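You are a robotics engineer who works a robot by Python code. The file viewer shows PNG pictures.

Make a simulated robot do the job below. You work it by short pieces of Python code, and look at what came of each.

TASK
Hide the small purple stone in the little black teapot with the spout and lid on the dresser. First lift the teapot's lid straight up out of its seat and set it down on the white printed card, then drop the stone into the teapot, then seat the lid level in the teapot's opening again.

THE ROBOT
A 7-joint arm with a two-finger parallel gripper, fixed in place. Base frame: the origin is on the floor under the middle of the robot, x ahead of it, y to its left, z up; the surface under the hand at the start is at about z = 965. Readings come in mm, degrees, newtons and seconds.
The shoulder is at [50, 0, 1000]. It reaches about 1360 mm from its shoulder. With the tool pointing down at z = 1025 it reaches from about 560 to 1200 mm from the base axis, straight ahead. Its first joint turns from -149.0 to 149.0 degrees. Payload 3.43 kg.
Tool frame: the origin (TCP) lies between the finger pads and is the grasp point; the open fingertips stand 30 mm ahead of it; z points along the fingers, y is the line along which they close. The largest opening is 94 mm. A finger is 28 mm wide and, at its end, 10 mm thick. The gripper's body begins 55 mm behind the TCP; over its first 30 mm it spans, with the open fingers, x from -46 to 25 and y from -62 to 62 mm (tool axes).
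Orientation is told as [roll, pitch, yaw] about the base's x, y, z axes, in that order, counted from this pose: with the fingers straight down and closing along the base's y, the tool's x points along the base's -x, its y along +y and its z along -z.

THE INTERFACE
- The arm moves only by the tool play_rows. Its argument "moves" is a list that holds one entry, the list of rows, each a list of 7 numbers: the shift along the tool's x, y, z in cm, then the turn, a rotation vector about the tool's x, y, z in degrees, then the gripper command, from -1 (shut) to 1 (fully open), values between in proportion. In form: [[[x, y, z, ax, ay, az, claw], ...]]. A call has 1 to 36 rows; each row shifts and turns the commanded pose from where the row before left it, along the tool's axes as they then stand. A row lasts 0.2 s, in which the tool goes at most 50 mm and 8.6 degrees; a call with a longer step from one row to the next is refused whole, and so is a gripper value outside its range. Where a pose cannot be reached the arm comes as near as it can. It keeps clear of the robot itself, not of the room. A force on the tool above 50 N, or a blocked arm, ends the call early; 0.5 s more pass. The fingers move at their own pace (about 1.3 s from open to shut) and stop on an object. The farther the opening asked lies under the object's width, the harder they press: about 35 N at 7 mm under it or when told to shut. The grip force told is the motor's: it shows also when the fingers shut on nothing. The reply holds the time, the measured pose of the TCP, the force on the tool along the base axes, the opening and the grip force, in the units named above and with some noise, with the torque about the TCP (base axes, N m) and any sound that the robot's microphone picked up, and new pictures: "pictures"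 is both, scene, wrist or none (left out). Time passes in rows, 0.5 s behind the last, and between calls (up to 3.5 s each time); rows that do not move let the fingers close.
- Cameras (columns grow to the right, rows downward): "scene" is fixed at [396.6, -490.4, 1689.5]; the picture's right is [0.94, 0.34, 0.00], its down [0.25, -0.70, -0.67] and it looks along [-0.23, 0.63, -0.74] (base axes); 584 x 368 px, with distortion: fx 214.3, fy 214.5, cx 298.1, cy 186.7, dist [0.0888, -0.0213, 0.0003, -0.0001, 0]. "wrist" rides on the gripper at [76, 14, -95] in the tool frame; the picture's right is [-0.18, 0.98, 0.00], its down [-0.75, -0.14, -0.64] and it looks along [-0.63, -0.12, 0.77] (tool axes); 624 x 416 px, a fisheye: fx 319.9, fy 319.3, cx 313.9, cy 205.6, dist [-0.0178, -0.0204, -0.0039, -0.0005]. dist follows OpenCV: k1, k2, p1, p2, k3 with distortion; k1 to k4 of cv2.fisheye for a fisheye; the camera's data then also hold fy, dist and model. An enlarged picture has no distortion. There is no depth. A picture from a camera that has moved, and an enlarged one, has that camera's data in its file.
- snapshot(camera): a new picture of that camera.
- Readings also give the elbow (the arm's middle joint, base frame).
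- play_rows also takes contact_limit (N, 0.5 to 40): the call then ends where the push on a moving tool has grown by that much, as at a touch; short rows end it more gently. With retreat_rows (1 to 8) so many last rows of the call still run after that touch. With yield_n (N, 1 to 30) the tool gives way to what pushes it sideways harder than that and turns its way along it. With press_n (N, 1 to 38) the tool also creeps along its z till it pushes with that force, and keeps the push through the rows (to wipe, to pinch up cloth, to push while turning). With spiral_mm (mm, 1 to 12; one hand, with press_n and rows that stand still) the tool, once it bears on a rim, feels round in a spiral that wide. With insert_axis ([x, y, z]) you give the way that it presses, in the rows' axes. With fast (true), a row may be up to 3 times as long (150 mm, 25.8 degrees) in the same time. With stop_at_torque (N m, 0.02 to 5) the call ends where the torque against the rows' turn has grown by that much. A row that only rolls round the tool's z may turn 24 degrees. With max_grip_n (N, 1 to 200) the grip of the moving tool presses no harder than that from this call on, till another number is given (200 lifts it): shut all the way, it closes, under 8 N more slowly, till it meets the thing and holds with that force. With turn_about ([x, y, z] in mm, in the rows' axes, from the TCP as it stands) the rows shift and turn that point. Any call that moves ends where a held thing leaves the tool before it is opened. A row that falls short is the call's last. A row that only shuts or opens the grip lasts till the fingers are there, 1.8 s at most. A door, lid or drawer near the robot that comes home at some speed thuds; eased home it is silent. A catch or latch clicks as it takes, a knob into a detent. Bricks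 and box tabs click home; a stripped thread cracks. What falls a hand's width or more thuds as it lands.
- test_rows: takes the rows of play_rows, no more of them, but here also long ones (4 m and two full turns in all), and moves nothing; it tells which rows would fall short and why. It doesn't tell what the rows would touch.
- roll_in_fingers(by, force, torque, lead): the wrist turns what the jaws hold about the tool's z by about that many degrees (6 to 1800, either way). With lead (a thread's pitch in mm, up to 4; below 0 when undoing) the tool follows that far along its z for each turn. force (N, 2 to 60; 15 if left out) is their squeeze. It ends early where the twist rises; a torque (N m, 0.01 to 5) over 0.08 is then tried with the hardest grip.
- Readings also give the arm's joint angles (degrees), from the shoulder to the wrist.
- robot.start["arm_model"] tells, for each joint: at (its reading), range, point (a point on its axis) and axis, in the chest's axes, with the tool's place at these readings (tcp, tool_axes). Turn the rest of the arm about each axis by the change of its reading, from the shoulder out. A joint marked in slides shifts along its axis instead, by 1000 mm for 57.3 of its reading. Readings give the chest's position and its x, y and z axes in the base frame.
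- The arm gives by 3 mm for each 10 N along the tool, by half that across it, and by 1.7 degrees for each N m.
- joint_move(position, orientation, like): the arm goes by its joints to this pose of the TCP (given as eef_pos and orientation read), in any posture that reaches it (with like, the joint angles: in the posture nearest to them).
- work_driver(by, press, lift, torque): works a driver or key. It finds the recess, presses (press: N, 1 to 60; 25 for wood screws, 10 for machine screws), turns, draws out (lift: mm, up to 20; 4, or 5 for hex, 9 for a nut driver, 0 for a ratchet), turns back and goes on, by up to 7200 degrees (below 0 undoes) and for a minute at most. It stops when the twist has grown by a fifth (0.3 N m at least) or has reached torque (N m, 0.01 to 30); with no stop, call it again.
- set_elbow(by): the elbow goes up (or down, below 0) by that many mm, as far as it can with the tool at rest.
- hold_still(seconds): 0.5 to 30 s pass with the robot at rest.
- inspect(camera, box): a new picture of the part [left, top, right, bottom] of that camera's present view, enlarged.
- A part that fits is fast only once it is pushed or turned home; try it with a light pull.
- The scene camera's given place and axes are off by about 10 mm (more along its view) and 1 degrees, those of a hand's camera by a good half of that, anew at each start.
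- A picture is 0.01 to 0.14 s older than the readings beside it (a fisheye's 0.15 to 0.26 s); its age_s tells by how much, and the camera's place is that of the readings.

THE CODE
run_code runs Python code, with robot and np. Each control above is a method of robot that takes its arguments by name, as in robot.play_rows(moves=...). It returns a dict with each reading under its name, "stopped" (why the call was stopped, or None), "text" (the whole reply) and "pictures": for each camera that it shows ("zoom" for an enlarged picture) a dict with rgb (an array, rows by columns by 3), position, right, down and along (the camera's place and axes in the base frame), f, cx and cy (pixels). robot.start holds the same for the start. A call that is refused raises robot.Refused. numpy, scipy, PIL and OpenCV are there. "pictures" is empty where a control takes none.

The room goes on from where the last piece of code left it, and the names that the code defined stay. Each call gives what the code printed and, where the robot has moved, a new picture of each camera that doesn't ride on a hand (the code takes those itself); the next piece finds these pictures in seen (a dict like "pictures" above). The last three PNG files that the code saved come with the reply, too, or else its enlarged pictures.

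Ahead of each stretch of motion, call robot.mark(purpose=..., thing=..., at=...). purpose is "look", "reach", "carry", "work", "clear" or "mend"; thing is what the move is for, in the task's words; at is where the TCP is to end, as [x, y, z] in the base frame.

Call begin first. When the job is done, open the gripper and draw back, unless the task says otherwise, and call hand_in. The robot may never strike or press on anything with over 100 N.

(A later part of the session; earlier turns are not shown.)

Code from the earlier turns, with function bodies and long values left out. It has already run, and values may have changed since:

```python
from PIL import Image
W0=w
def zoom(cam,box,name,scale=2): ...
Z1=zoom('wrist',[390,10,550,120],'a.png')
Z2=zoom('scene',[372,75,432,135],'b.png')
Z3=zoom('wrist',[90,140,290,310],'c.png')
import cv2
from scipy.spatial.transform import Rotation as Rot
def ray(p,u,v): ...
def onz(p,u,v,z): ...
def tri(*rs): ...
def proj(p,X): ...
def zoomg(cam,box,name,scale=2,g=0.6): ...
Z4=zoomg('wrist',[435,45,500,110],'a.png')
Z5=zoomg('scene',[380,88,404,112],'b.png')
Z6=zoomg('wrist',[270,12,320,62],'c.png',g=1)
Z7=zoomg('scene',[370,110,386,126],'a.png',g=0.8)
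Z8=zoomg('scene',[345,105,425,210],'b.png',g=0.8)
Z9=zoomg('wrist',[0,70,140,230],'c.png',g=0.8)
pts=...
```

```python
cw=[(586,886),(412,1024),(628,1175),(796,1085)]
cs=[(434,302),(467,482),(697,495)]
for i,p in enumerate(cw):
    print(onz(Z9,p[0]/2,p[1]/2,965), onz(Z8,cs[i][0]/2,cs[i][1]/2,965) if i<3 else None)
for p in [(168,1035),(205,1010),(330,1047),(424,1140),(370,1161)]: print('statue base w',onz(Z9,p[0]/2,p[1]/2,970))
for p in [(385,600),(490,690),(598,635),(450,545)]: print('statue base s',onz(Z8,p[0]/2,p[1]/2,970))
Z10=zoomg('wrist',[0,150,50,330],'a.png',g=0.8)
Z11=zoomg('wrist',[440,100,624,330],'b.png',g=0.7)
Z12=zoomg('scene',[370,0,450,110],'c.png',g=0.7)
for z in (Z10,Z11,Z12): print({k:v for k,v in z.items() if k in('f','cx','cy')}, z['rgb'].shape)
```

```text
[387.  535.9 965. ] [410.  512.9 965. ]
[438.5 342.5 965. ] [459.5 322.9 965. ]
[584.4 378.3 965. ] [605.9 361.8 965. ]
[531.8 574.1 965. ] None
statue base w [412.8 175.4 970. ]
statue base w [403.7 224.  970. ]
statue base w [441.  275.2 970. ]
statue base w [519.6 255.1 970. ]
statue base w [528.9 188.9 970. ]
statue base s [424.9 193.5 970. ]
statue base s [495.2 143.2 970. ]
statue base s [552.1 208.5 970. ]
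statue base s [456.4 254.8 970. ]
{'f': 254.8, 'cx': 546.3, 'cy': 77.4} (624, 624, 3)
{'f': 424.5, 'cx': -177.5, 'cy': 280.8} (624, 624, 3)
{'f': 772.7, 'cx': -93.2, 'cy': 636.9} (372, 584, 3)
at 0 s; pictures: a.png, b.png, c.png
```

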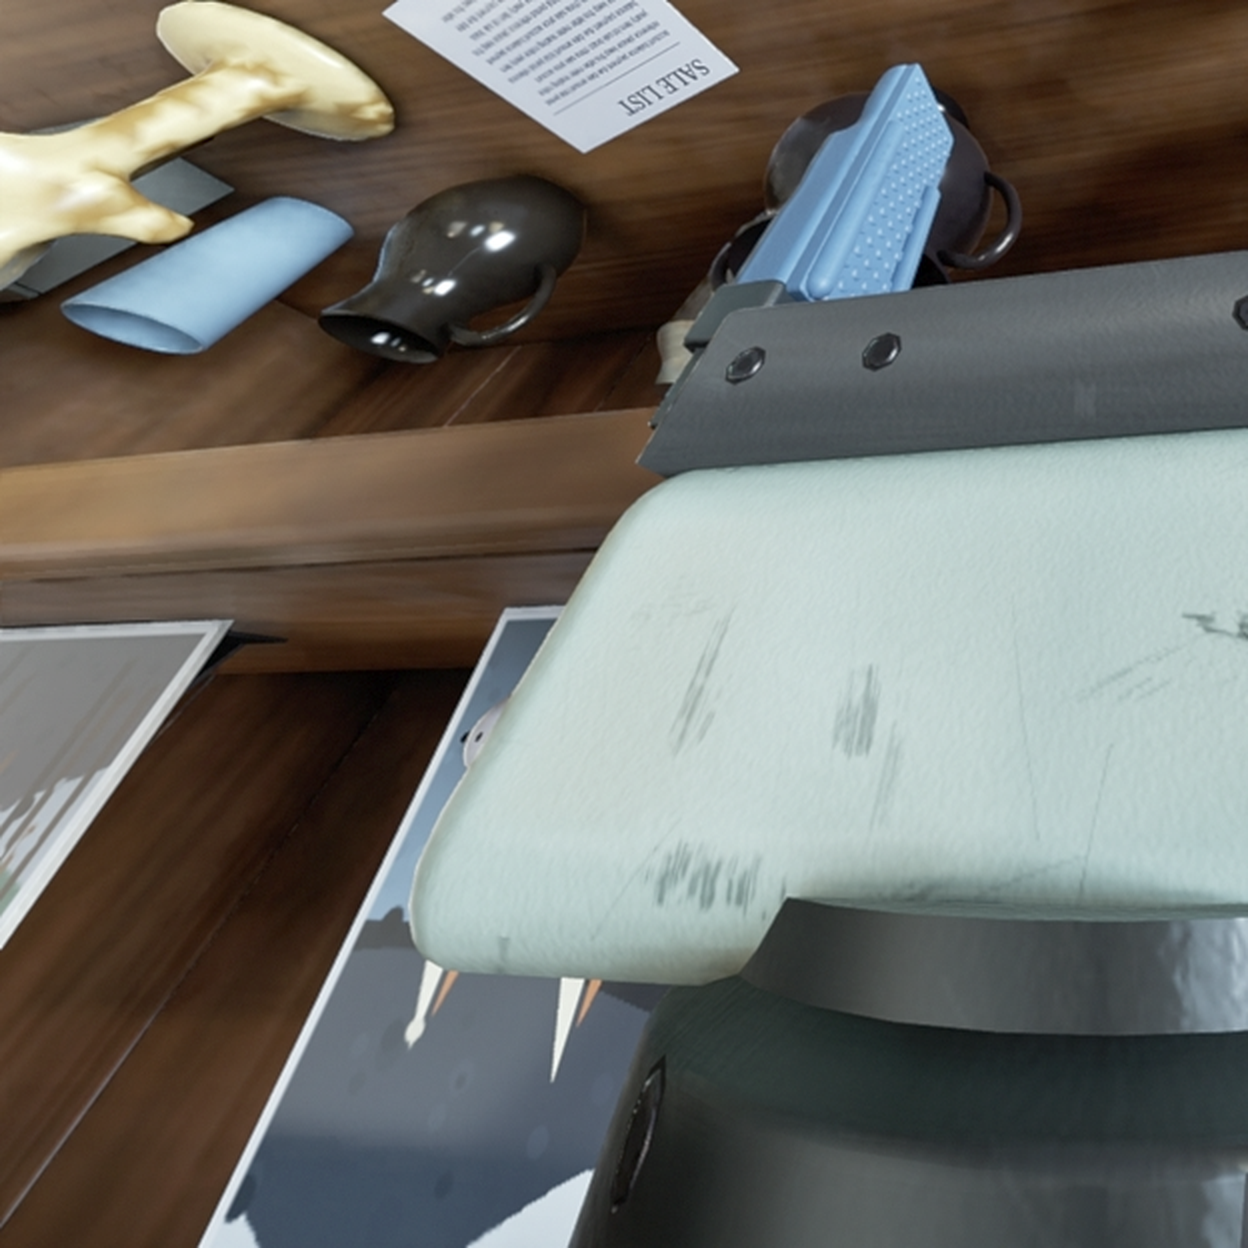

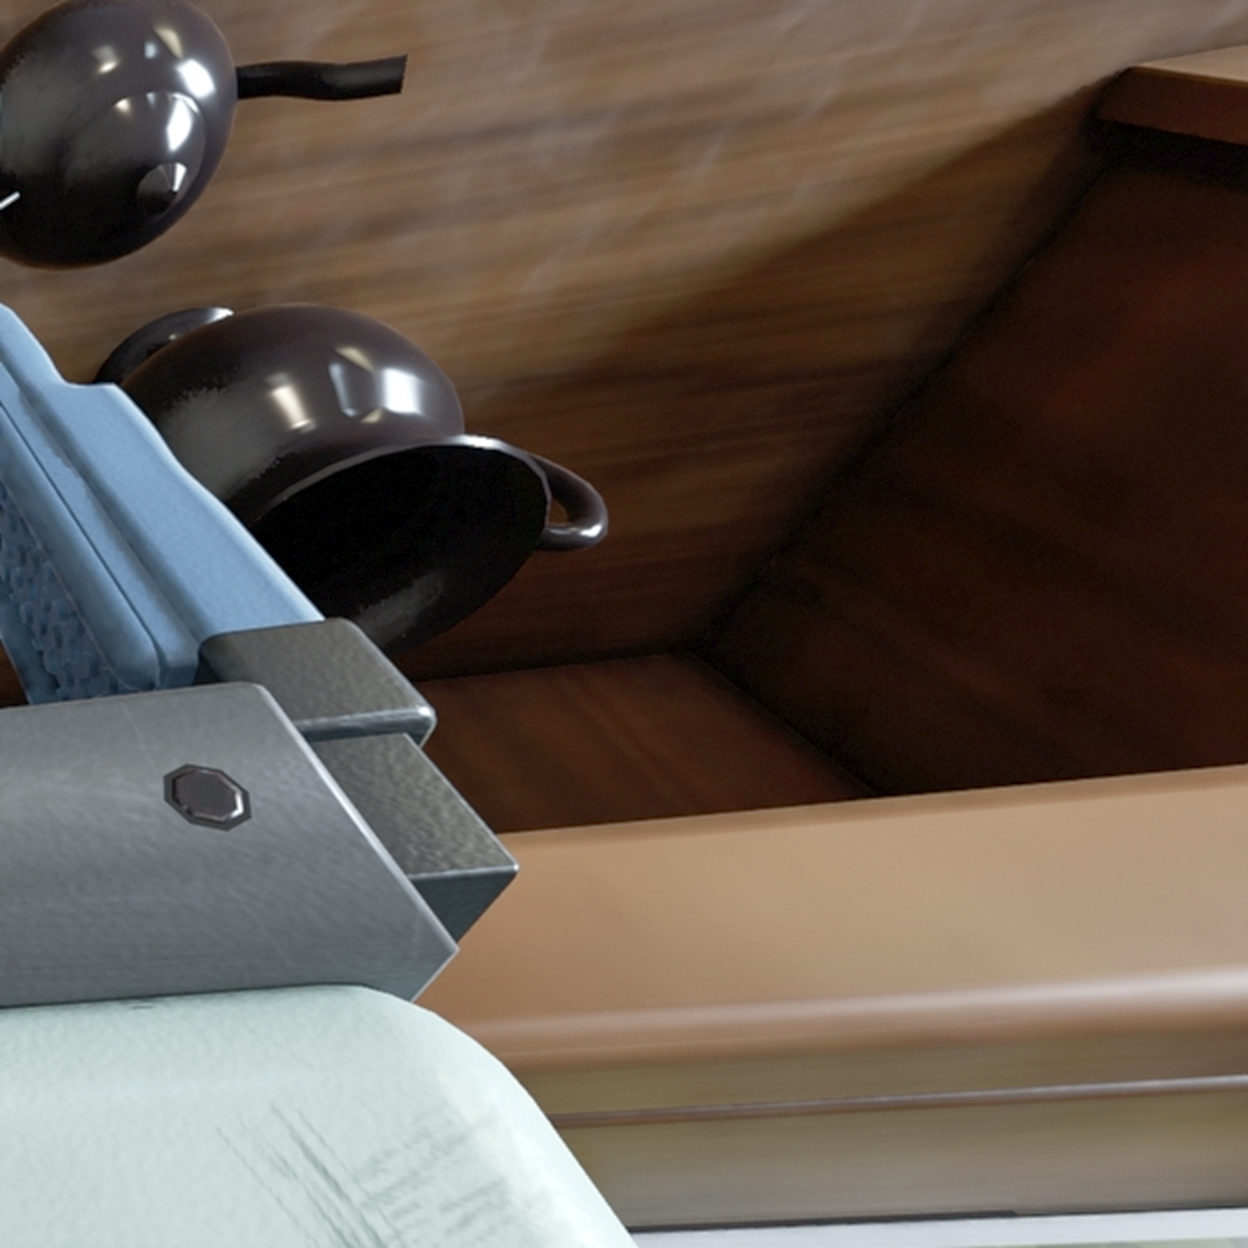

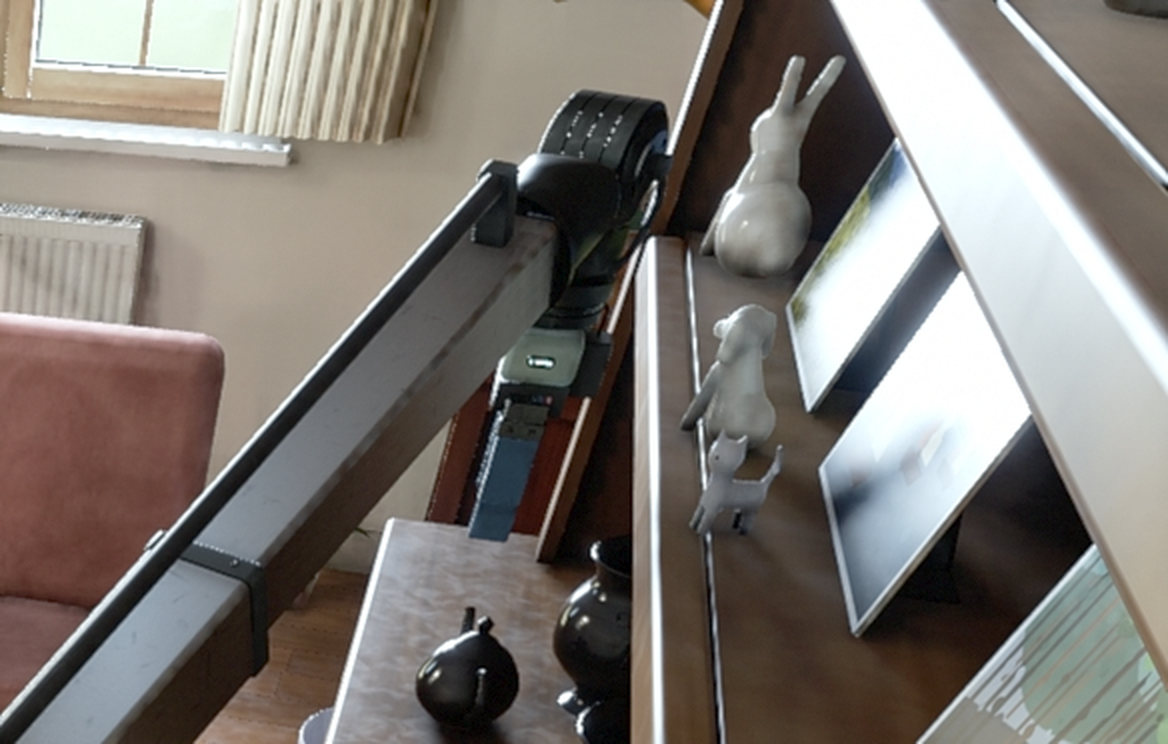

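```python
from scipy.optimize import least_squares
def adj(p,x):
    R=Rot.from_rotvec(np.radians(x[:3])).as_matrix()
    q=dict(p)
    for k in('right','down','along'): q[k]=R@np.array(p[k])
    q['position']=np.array(p['position'])+x[3:6]
    return q
obs=[(Z8,cs[i],onz(Z9,cw[i][0]/2,cw[i][1]/2,965)) for i in range(3)]
obs+=[(Z7,(608,338),np.array([430,863,983.]))]
obs+=[(Z12,(487,539),np.array([451.2,878.1-55,1201.]))]
obs+=[(Z12,(537,560),onz(Z11,1135/2,67/2,965))]
def f(x):
    r=[]
    for p,uv,X in obs[:5]:
        o,d=ray(adj(p,x),uv[0]/2,uv[1]/2); r+=list(np.cross(X-o,d)/3)
    return np.r_[r,x[:3]/1,x[3:]/10]
s=least_squares(f,np.zeros(6));SX=s.x;print(np.round(SX,2).tolist(),s.fun)
S=lambda p:adj(p,SX)
print('post',obs[5][2],onz(S(Z12),537/2,560/2,965))
print('knob top',tri(ray(Z4,375.5,418),ray(S(Z5),325,78)))
def line_xz(r1,r2):
    (o1,d1),(o2,d2)=r1,r2
    t=np.linalg.solve(np.array([d1[[0,2]],-d2[[0,2]]]).T,(o2-o1)[[0,2]]); return (o1+t[0]*d1)
print('shelf bottom',line_xz(ray(Z11,250,416),ray(S(Z12),317,250)),line_xz(ray(Z11,624,382),ray(S(Z12),316,370)))
print('shelf top',line_xz(ray(Z11,240,515),ray(S(Z12),327,250)))
print('urn rim',line_xz(ray(Z11,205,222),ray(S(Z2),338,52)))
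print('urn belly',line_xz(ray(Z11,140,153),ray(S(Z2),303,130)))
for y in (180,220,260,300):
    for uv in [(625,63),(560,105),(503,260),(725,250),(433,452)]:
        o,d=ray(S(Z8),uv[0]/2,uv[1]/2); print(o+d*(y-o[1])/d[1],end=' ')
    print()
for uv in [(668,120),(671,165),(610,370),(540,140),(600,90)]:
    o,d=ray(S(Z12),uv[0]/2,uv[1]/2); print('hand',o+d*(870-o[1])/d[1])
Z13=zoomg('wrist',[0,150,20,200],'a.png',g=0.8)
print({k:v for k,v in Z13.items() if k in('f','cx','cy')})
```

```text
[0.55, 0.66, 0.58, -4.65, 6.32, -3.52] [-0.2  0.   0.  -0.3  0.  -0.   0.4 -0.1 -0.  -1.1  0.1  0.2  1.3 -0.2
 -0.3  0.6  0.7  0.6 -0.5  0.6 -0.4]
post [ 540.  1427.9  965. ] [ 537.9 1434.5  965. ]
knob top (array([ 482. , 1033. , 1061.8]), [0.3227005478511805, 0.3227005478511084])
shelf bottom [ 545.6 1026.2 1235.3] [ 546.6 1143.8 1235.4]
shelf top [ 547.4 1001.  1267.9]
urn rim [ 555.1 1096.7 1104.8]
urn belly [ 548.  1102.5 1021.7]
[ 440.2  180.  1354. ] [ 419.6  180.  1330.4] [ 414.8  180.  1247.5] [ 506.7  180.  1274.7] [ 407.9  180.  1121.1] 
[ 443.1  220.  1334. ] [ 421.3  220.  1309. ] [ 416.2  220.  1221. ] [ 513.6  220.  1249.9] [ 408.8  220.  1087.1] 
[ 446.   260.  1314.1] [ 422.9  260.  1287.6] [ 417.6  260.  1194.6] [ 520.5  260.  1225.1] [ 409.8  260.  1053.1] 
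[ 448.9  300.  1294.1] [ 424.6  300.  1266.1] [ 419.   300.  1168.2] [ 527.4  300.  1200.4] [ 410.8  300.  1019.1] 
hand [ 486.9  870.  1457.6]
hand [ 497.6  870.  1434. ]
hand [ 501.9  870.  1312.1]
hand [ 412.3  870.  1442.6]
hand [ 440.5  870.  1471. ]
{'f': 2041.9, 'cx': 3499.4, 'cy': 649.8}
at 0 s; pictures: a.png
```

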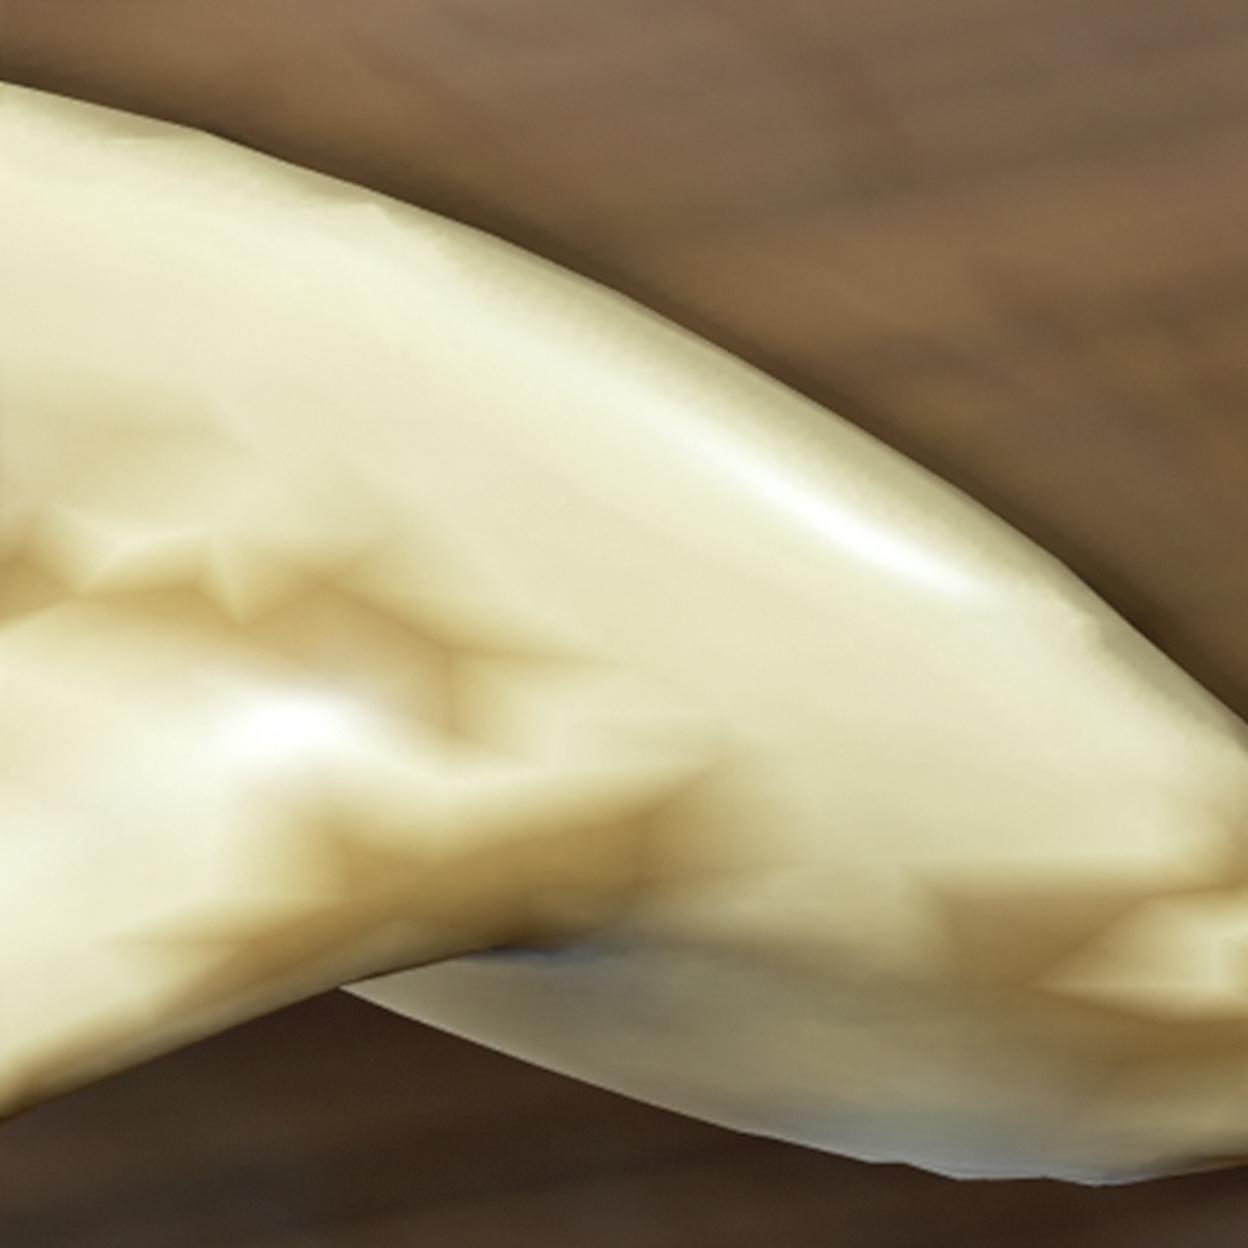

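```python
print('urn2 belly',line_xz(ray(Z3,320,158),ray(S(Z2),280,320)))
print('urn2 rim',line_xz(ray(Z3,205,333),ray(S(Z2),326,205)))
F1=zoomg('wrist',[175,140,245,210],'a.png',g=1)
F2=zoomg('wrist',[395,105,475,185],'b.png',g=0.7)
R0=np.diag([-1.,1,-1])
def Rof(o): return Rot.from_euler('xyz',o,degrees=True).as_matrix()@R0
st=robot.snapshot(camera='scene'); print(st['text'])
P0=np.array(robot.start['eef_pos']);O0=robot.start['orientation']
for F,sg in((F1,-1),(F2,1)):
    print({k:v for k,v in F.items() if k in('f','cx','cy')})
    print(2*proj(F,[P0+Rof(O0)@np.array([x,sg*46.9,30]) for x in(14,-14)]))
```

```text
urn2 belly [ 548.1  673.9 1001.7]
urn2 rim [ 546.7  677.  1126.8]
taken
{'f': 2327.8, 'cx': 1118.3, 'cy': 555.7}
[[ 574.9  293.2]
 [ 911.  1002.9]]
{'f': 1950.7, 'cx': -506.5, 'cy': 729.7}
[[ 242.4  317.4]
 [ 228.2 1011.2]]
at 0 s; pictures: a.png, b.png
```

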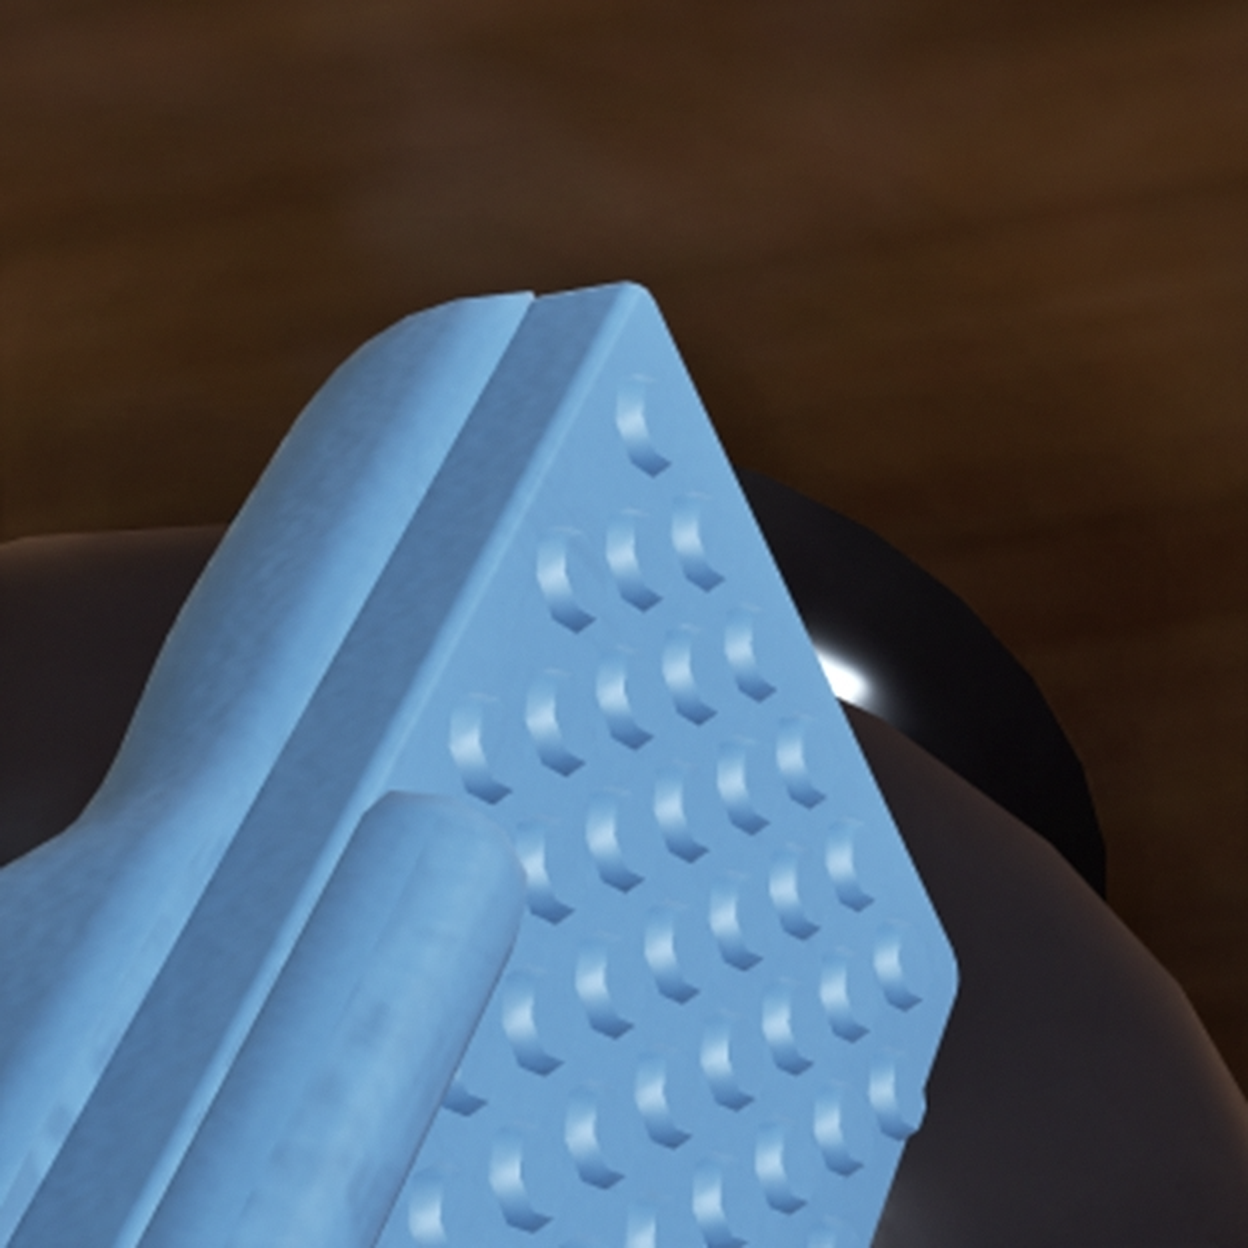

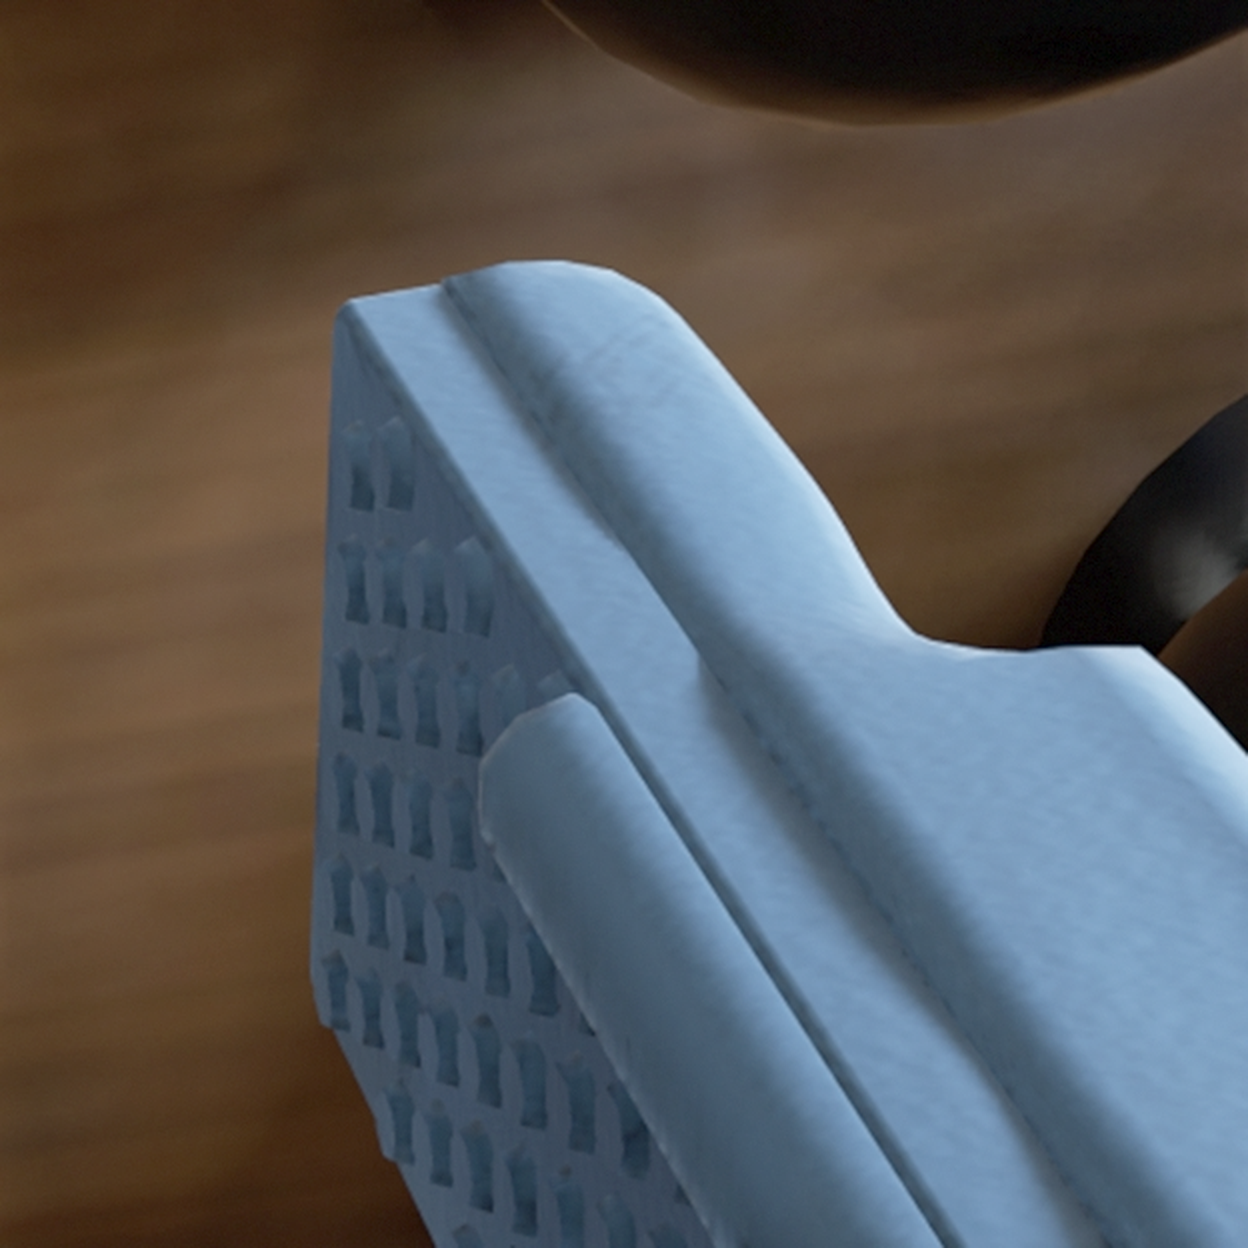

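```python
from scipy.interpolate import PchipInterpolator, CubicSpline
g2c=lambda g: float(np.clip(g/94*2-1,-1,1))
CUR=dict(p=np.array([451.1,878.6,1231.2]),yaw=0.0,g=94.)
def Ry(yaw): return Rof([0,0,yaw])
def bez(P,s):
    P=[np.array(p,float) for p in P]
    while len(P)>1: P=[(1-s)*a+s*b for a,b in zip(P[:-1],P[1:])]
    return P[0]
def curve(ctrl,n=None,v=30.,ease=(True,True)):
    # ctrl: list of Bezier pieces (lists of xyz); even arc length with eased ends
    pts=np.array([bez(c,s) for c in ctrl for s in np.linspace(0,1,200)])
    L=np.r_[0,np.cumsum(np.linalg.norm(np.diff(pts,axis=0),axis=1))]
    if n is None: n=int(np.ceil(L[-1]/v))+3
    w=np.ones(n); k=min(4,n//2)
    ramp=np.sin(np.pi/2*(np.arange(k)+0.7)/(k+0.7))**1.5
    if ease[0]: w[:k]=ramp
    if ease[1] and k: w[-k:]=ramp[::-1]
    s=np.cumsum(w)/w.sum()
    return np.stack([np.interp(s*L[-1],L,pts[:,i]) for i in range(3)],1),s
def mkrows(ps,yaws,gs):
    p=CUR['p'].copy();y=CUR['yaw'];rows=[]
    for q,yy,g in zip(ps,yaws,gs):
        d=Ry(y).T@(np.array(q)-p)/10
        rv=Rot.from_matrix(Ry(y).T@Ry(yy)).as_rotvec(degrees=True)
        rows.append([float(a) for a in (*d,*rv,g2c(g))]);p=np.array(q,float);y=yy
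    return rows
def show(r):
    print({k:r[k] for k in('stopped','t','eef_pos','orientation','contact_force','moment','finger_gap','grip_force','joint angles')})
    ex=[l for l in r['text'].split('\n') if l.split(':')[0] not in r]
    if ex: print(ex)
def play(ps,yaws,gs,**kw):
    rows=mkrows(ps,yaws,gs)
    r=robot.play_rows(moves=[rows],**kw); show(r)
    CUR.update(p=np.array(ps[-1],float),yaw=float(yaws[-1]),g=float(gs[-1]))
    if r['stopped']: CUR['p']=np.array(r['eef_pos'],float)
    return r
T=np.array([472,1027,1138.])
ps,s=curve([[CUR['p'],[458,1000,1215],T]],n=10)
gs=94+(44-94)*s
print(robot.test_rows(moves=[mkrows(ps,0*s,gs)])['text'])
robot.mark(purpose='reach',thing="teapot's lid",at=[482,1031,1078])
r1=play(ps,0*s,gs,pictures='wrist')
W1=r1['pictures']['wrist']
Image.fromarray(W1['rgb']).resize((1248,832),Image.LANCZOS).save('a.png')
u,v=proj(W1,[482,1033,1050])[0]
A1=zoomg('wrist',[int(u-50),int(v-50),int(u+50),int(v+50)],'b.png',g=0.55)
B1=zoomg('scene',[380,35,440,115],'c.png',g=0.7)
print({k:v for k,v in A1.items() if k!='rgb'})
```

```text
every row is in reach
{'stopped': None, 't': 2.4, 'eef_pos': [470.1, 1028.2, 1138.9], 'orientation': [-0.1, 0.1, -0.1], 'contact_force': [0.3, -0.3, 0.2], 'moment': [-0.02, 0.01, -0.01], 'finger_gap': 45.3, 'grip_force': 0.1, 'joint angles': [-67.7, 107.0, 18.5, 19.3, 0.1, -107.1, 67.7]}
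{'position': array([ 396.4, 1040.9, 1233.4]), 'right': array([ 0.2,  1. , -0. ]), 'down': array([ 0.8, -0.1,  0.6]), 'along': array([ 0.6, -0.1, -0.8]), 'f': 1797.5, 'cx': 231.1, 'cy': 807.7, 'age_s': 0.183}
at 2 s; pictures: scene, a.png, b.png, c.png
```

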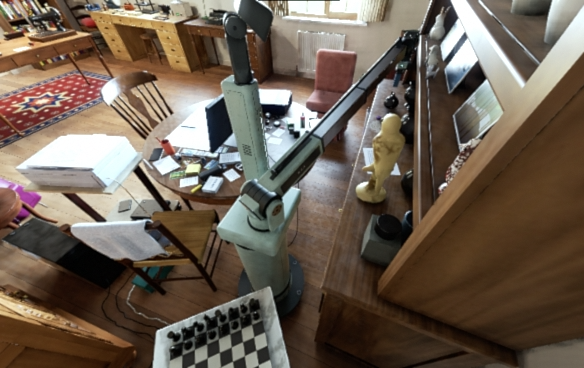

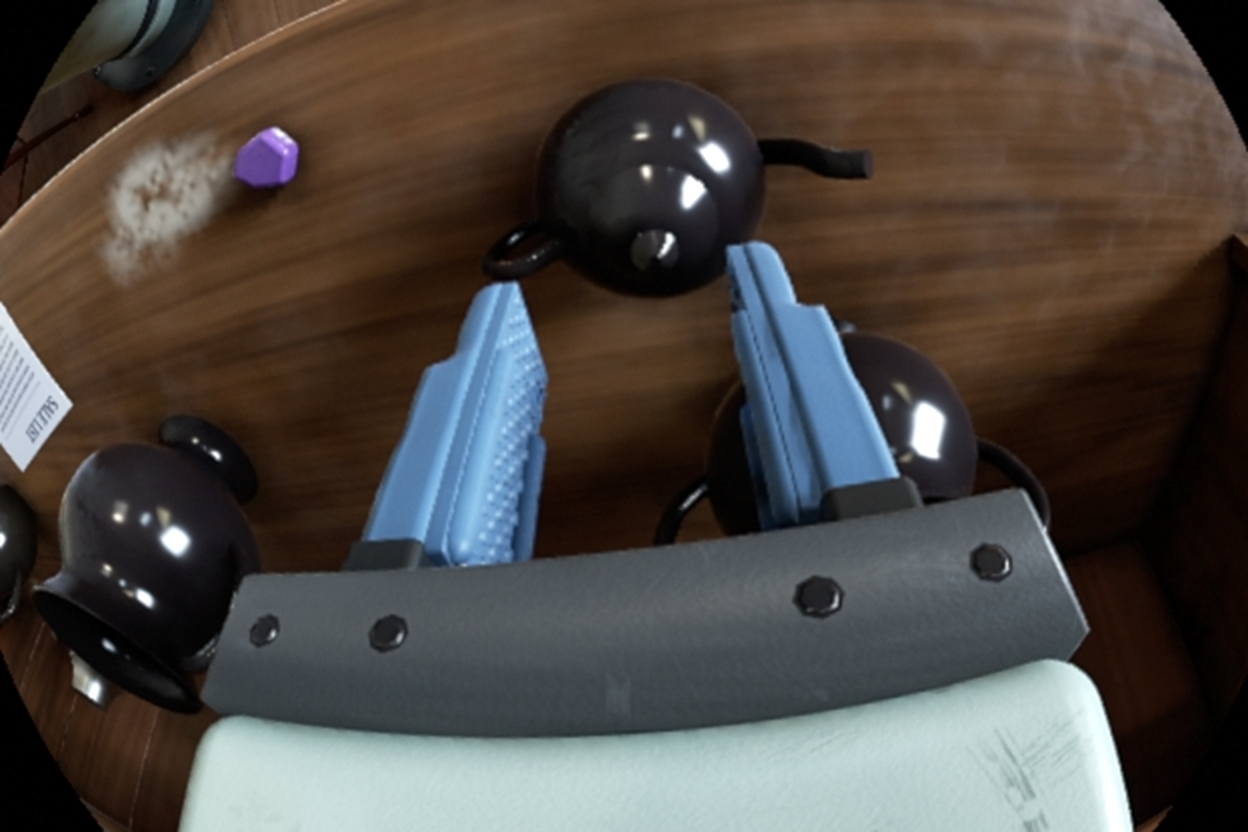

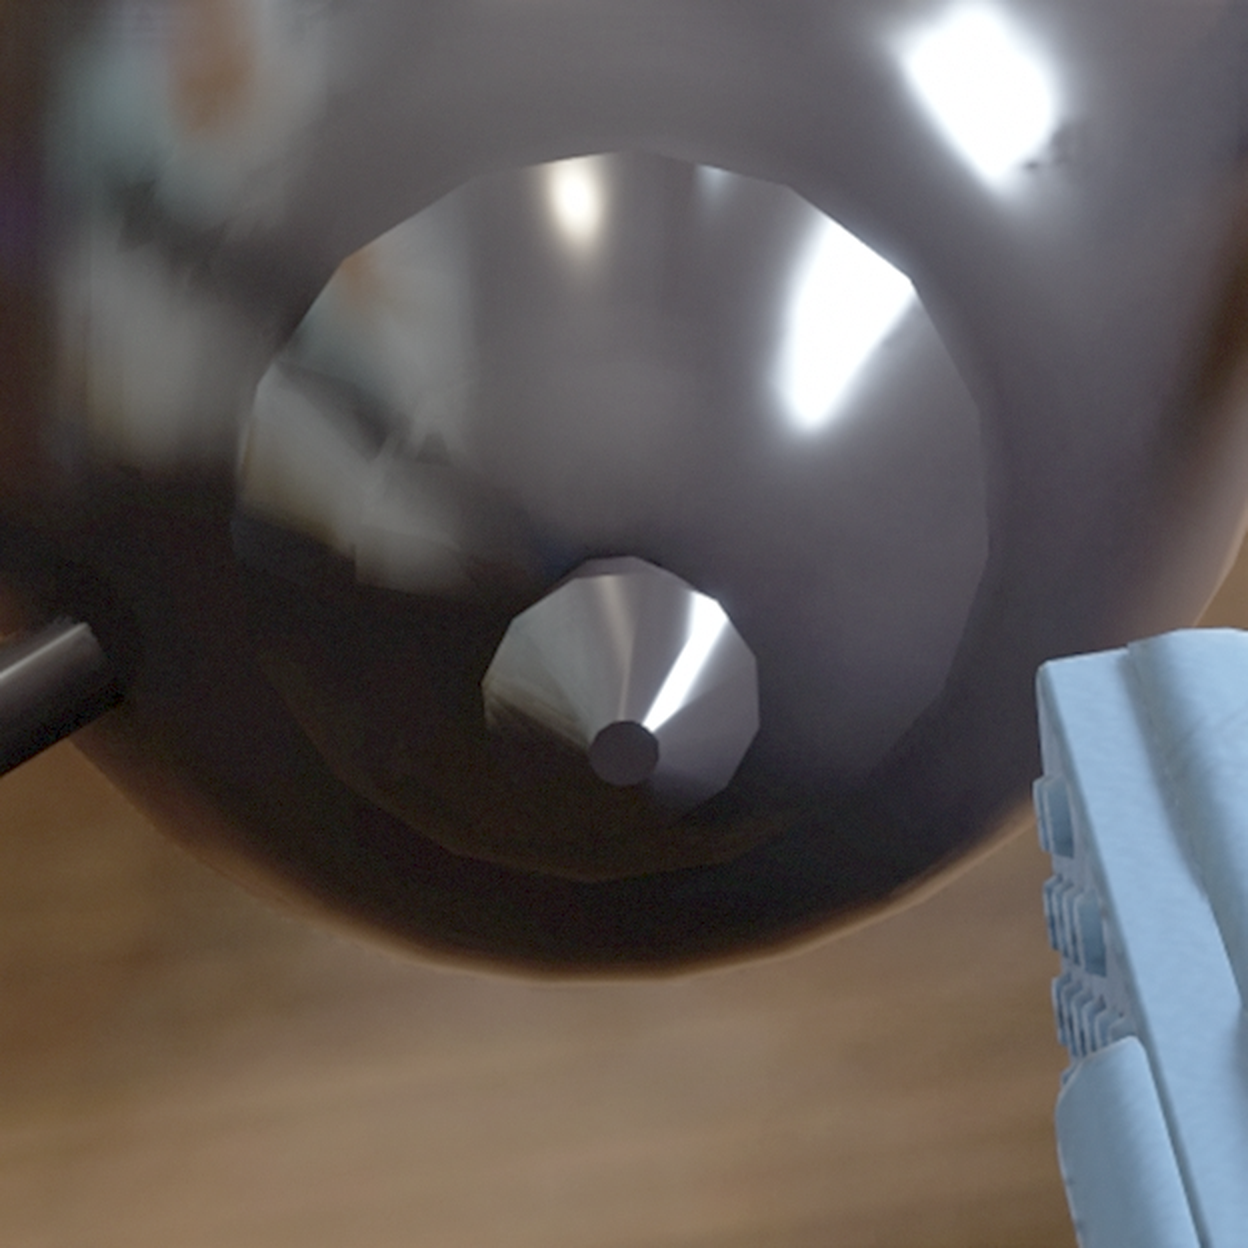

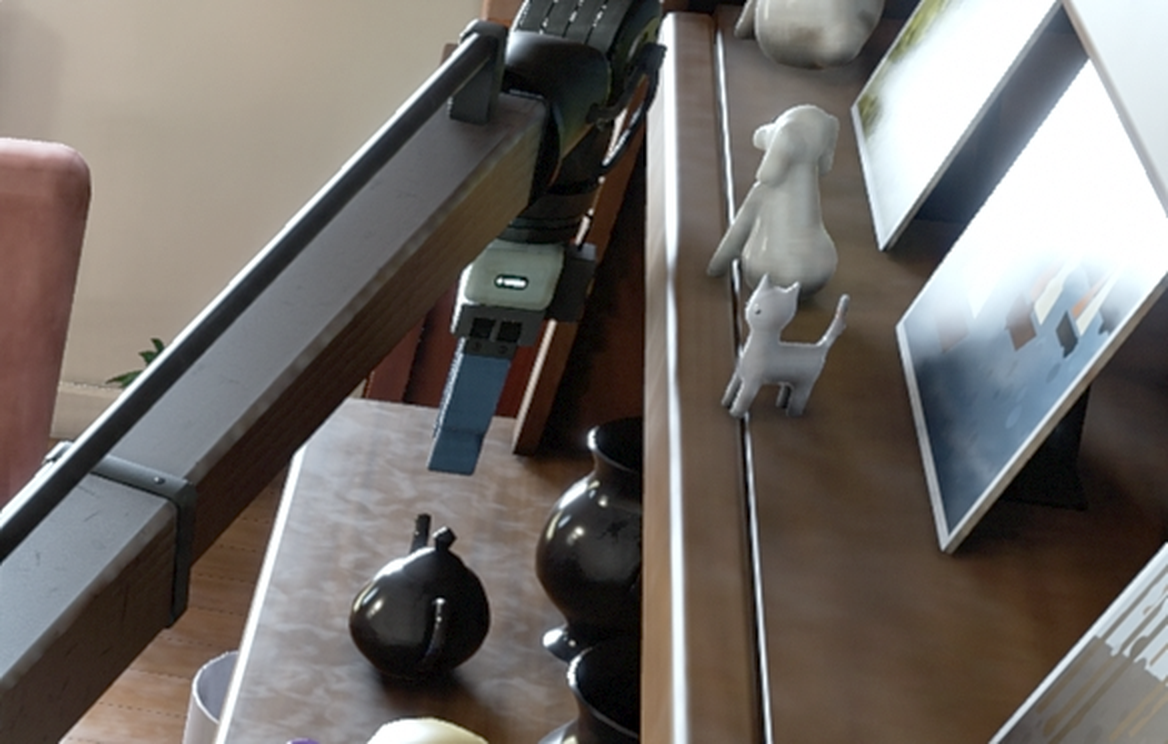

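```python
np.set_printoptions(precision=4,suppress=True)
for p in (W0,W1,A1): print(p['position'],p['right'],p['down'],p['along'])
np.set_printoptions(precision=1,suppress=True)
print('knob top',tri(ray(Z4,375.5,418),ray(A1,312,376.5)))
for uv in [(665,50),(655,5),(595,260),(600,200)]:
    o,d=ray(S(B1),uv[0]/2,uv[1]/2); print('hand',o+d*(1015-o[1])/d[1])
A2=zoomg('wrist',[235,105,395,205],'a.png',g=0.8)
A3=zoomg('wrist',[105,50,165,110],'b.png',g=0.8)
A4=zoomg('wrist',[0,140,70,250],'c.png',g=0.8)
for p in (A2,A3,A4): print(p['position'],p['f'],p['cx'],p['cy'])
```

```text
[ 376.1  893.9 1325.2] [0.1857 0.9826 0.0008] [ 0.7531 -0.1428  0.6422] [ 0.6312 -0.1187 -0.7665]
[ 396.4 1040.9 1233.4] [ 0.1846  0.9828 -0.0028] [ 0.7546 -0.1399  0.641 ] [ 0.6296 -0.1205 -0.7675]
[ 396.4 1040.9 1233.4] [ 0.1846  0.9828 -0.0028] [ 0.7546 -0.1399  0.641 ] [ 0.6296 -0.1205 -0.7675]
knob top (array([ 482. , 1033. , 1061.7]), [0.409497860761165, 0.40949786076084027])
hand [ 515.9 1015.  1344.7]
hand [ 503.2 1015.  1365.3]
hand [ 516.  1015.  1236.1]
hand [ 507.9 1015.  1267.8]
[ 396.4 1040.9 1233.4] 1174.7 307.3 509.4
[ 396.4 1040.9 1233.4] 1735.0 1533.8 1176.9
[ 396.4 1040.9 1233.4] 831.9 1442.6 362.9
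at 2 s; pictures: a.png, b.png, c.png
```

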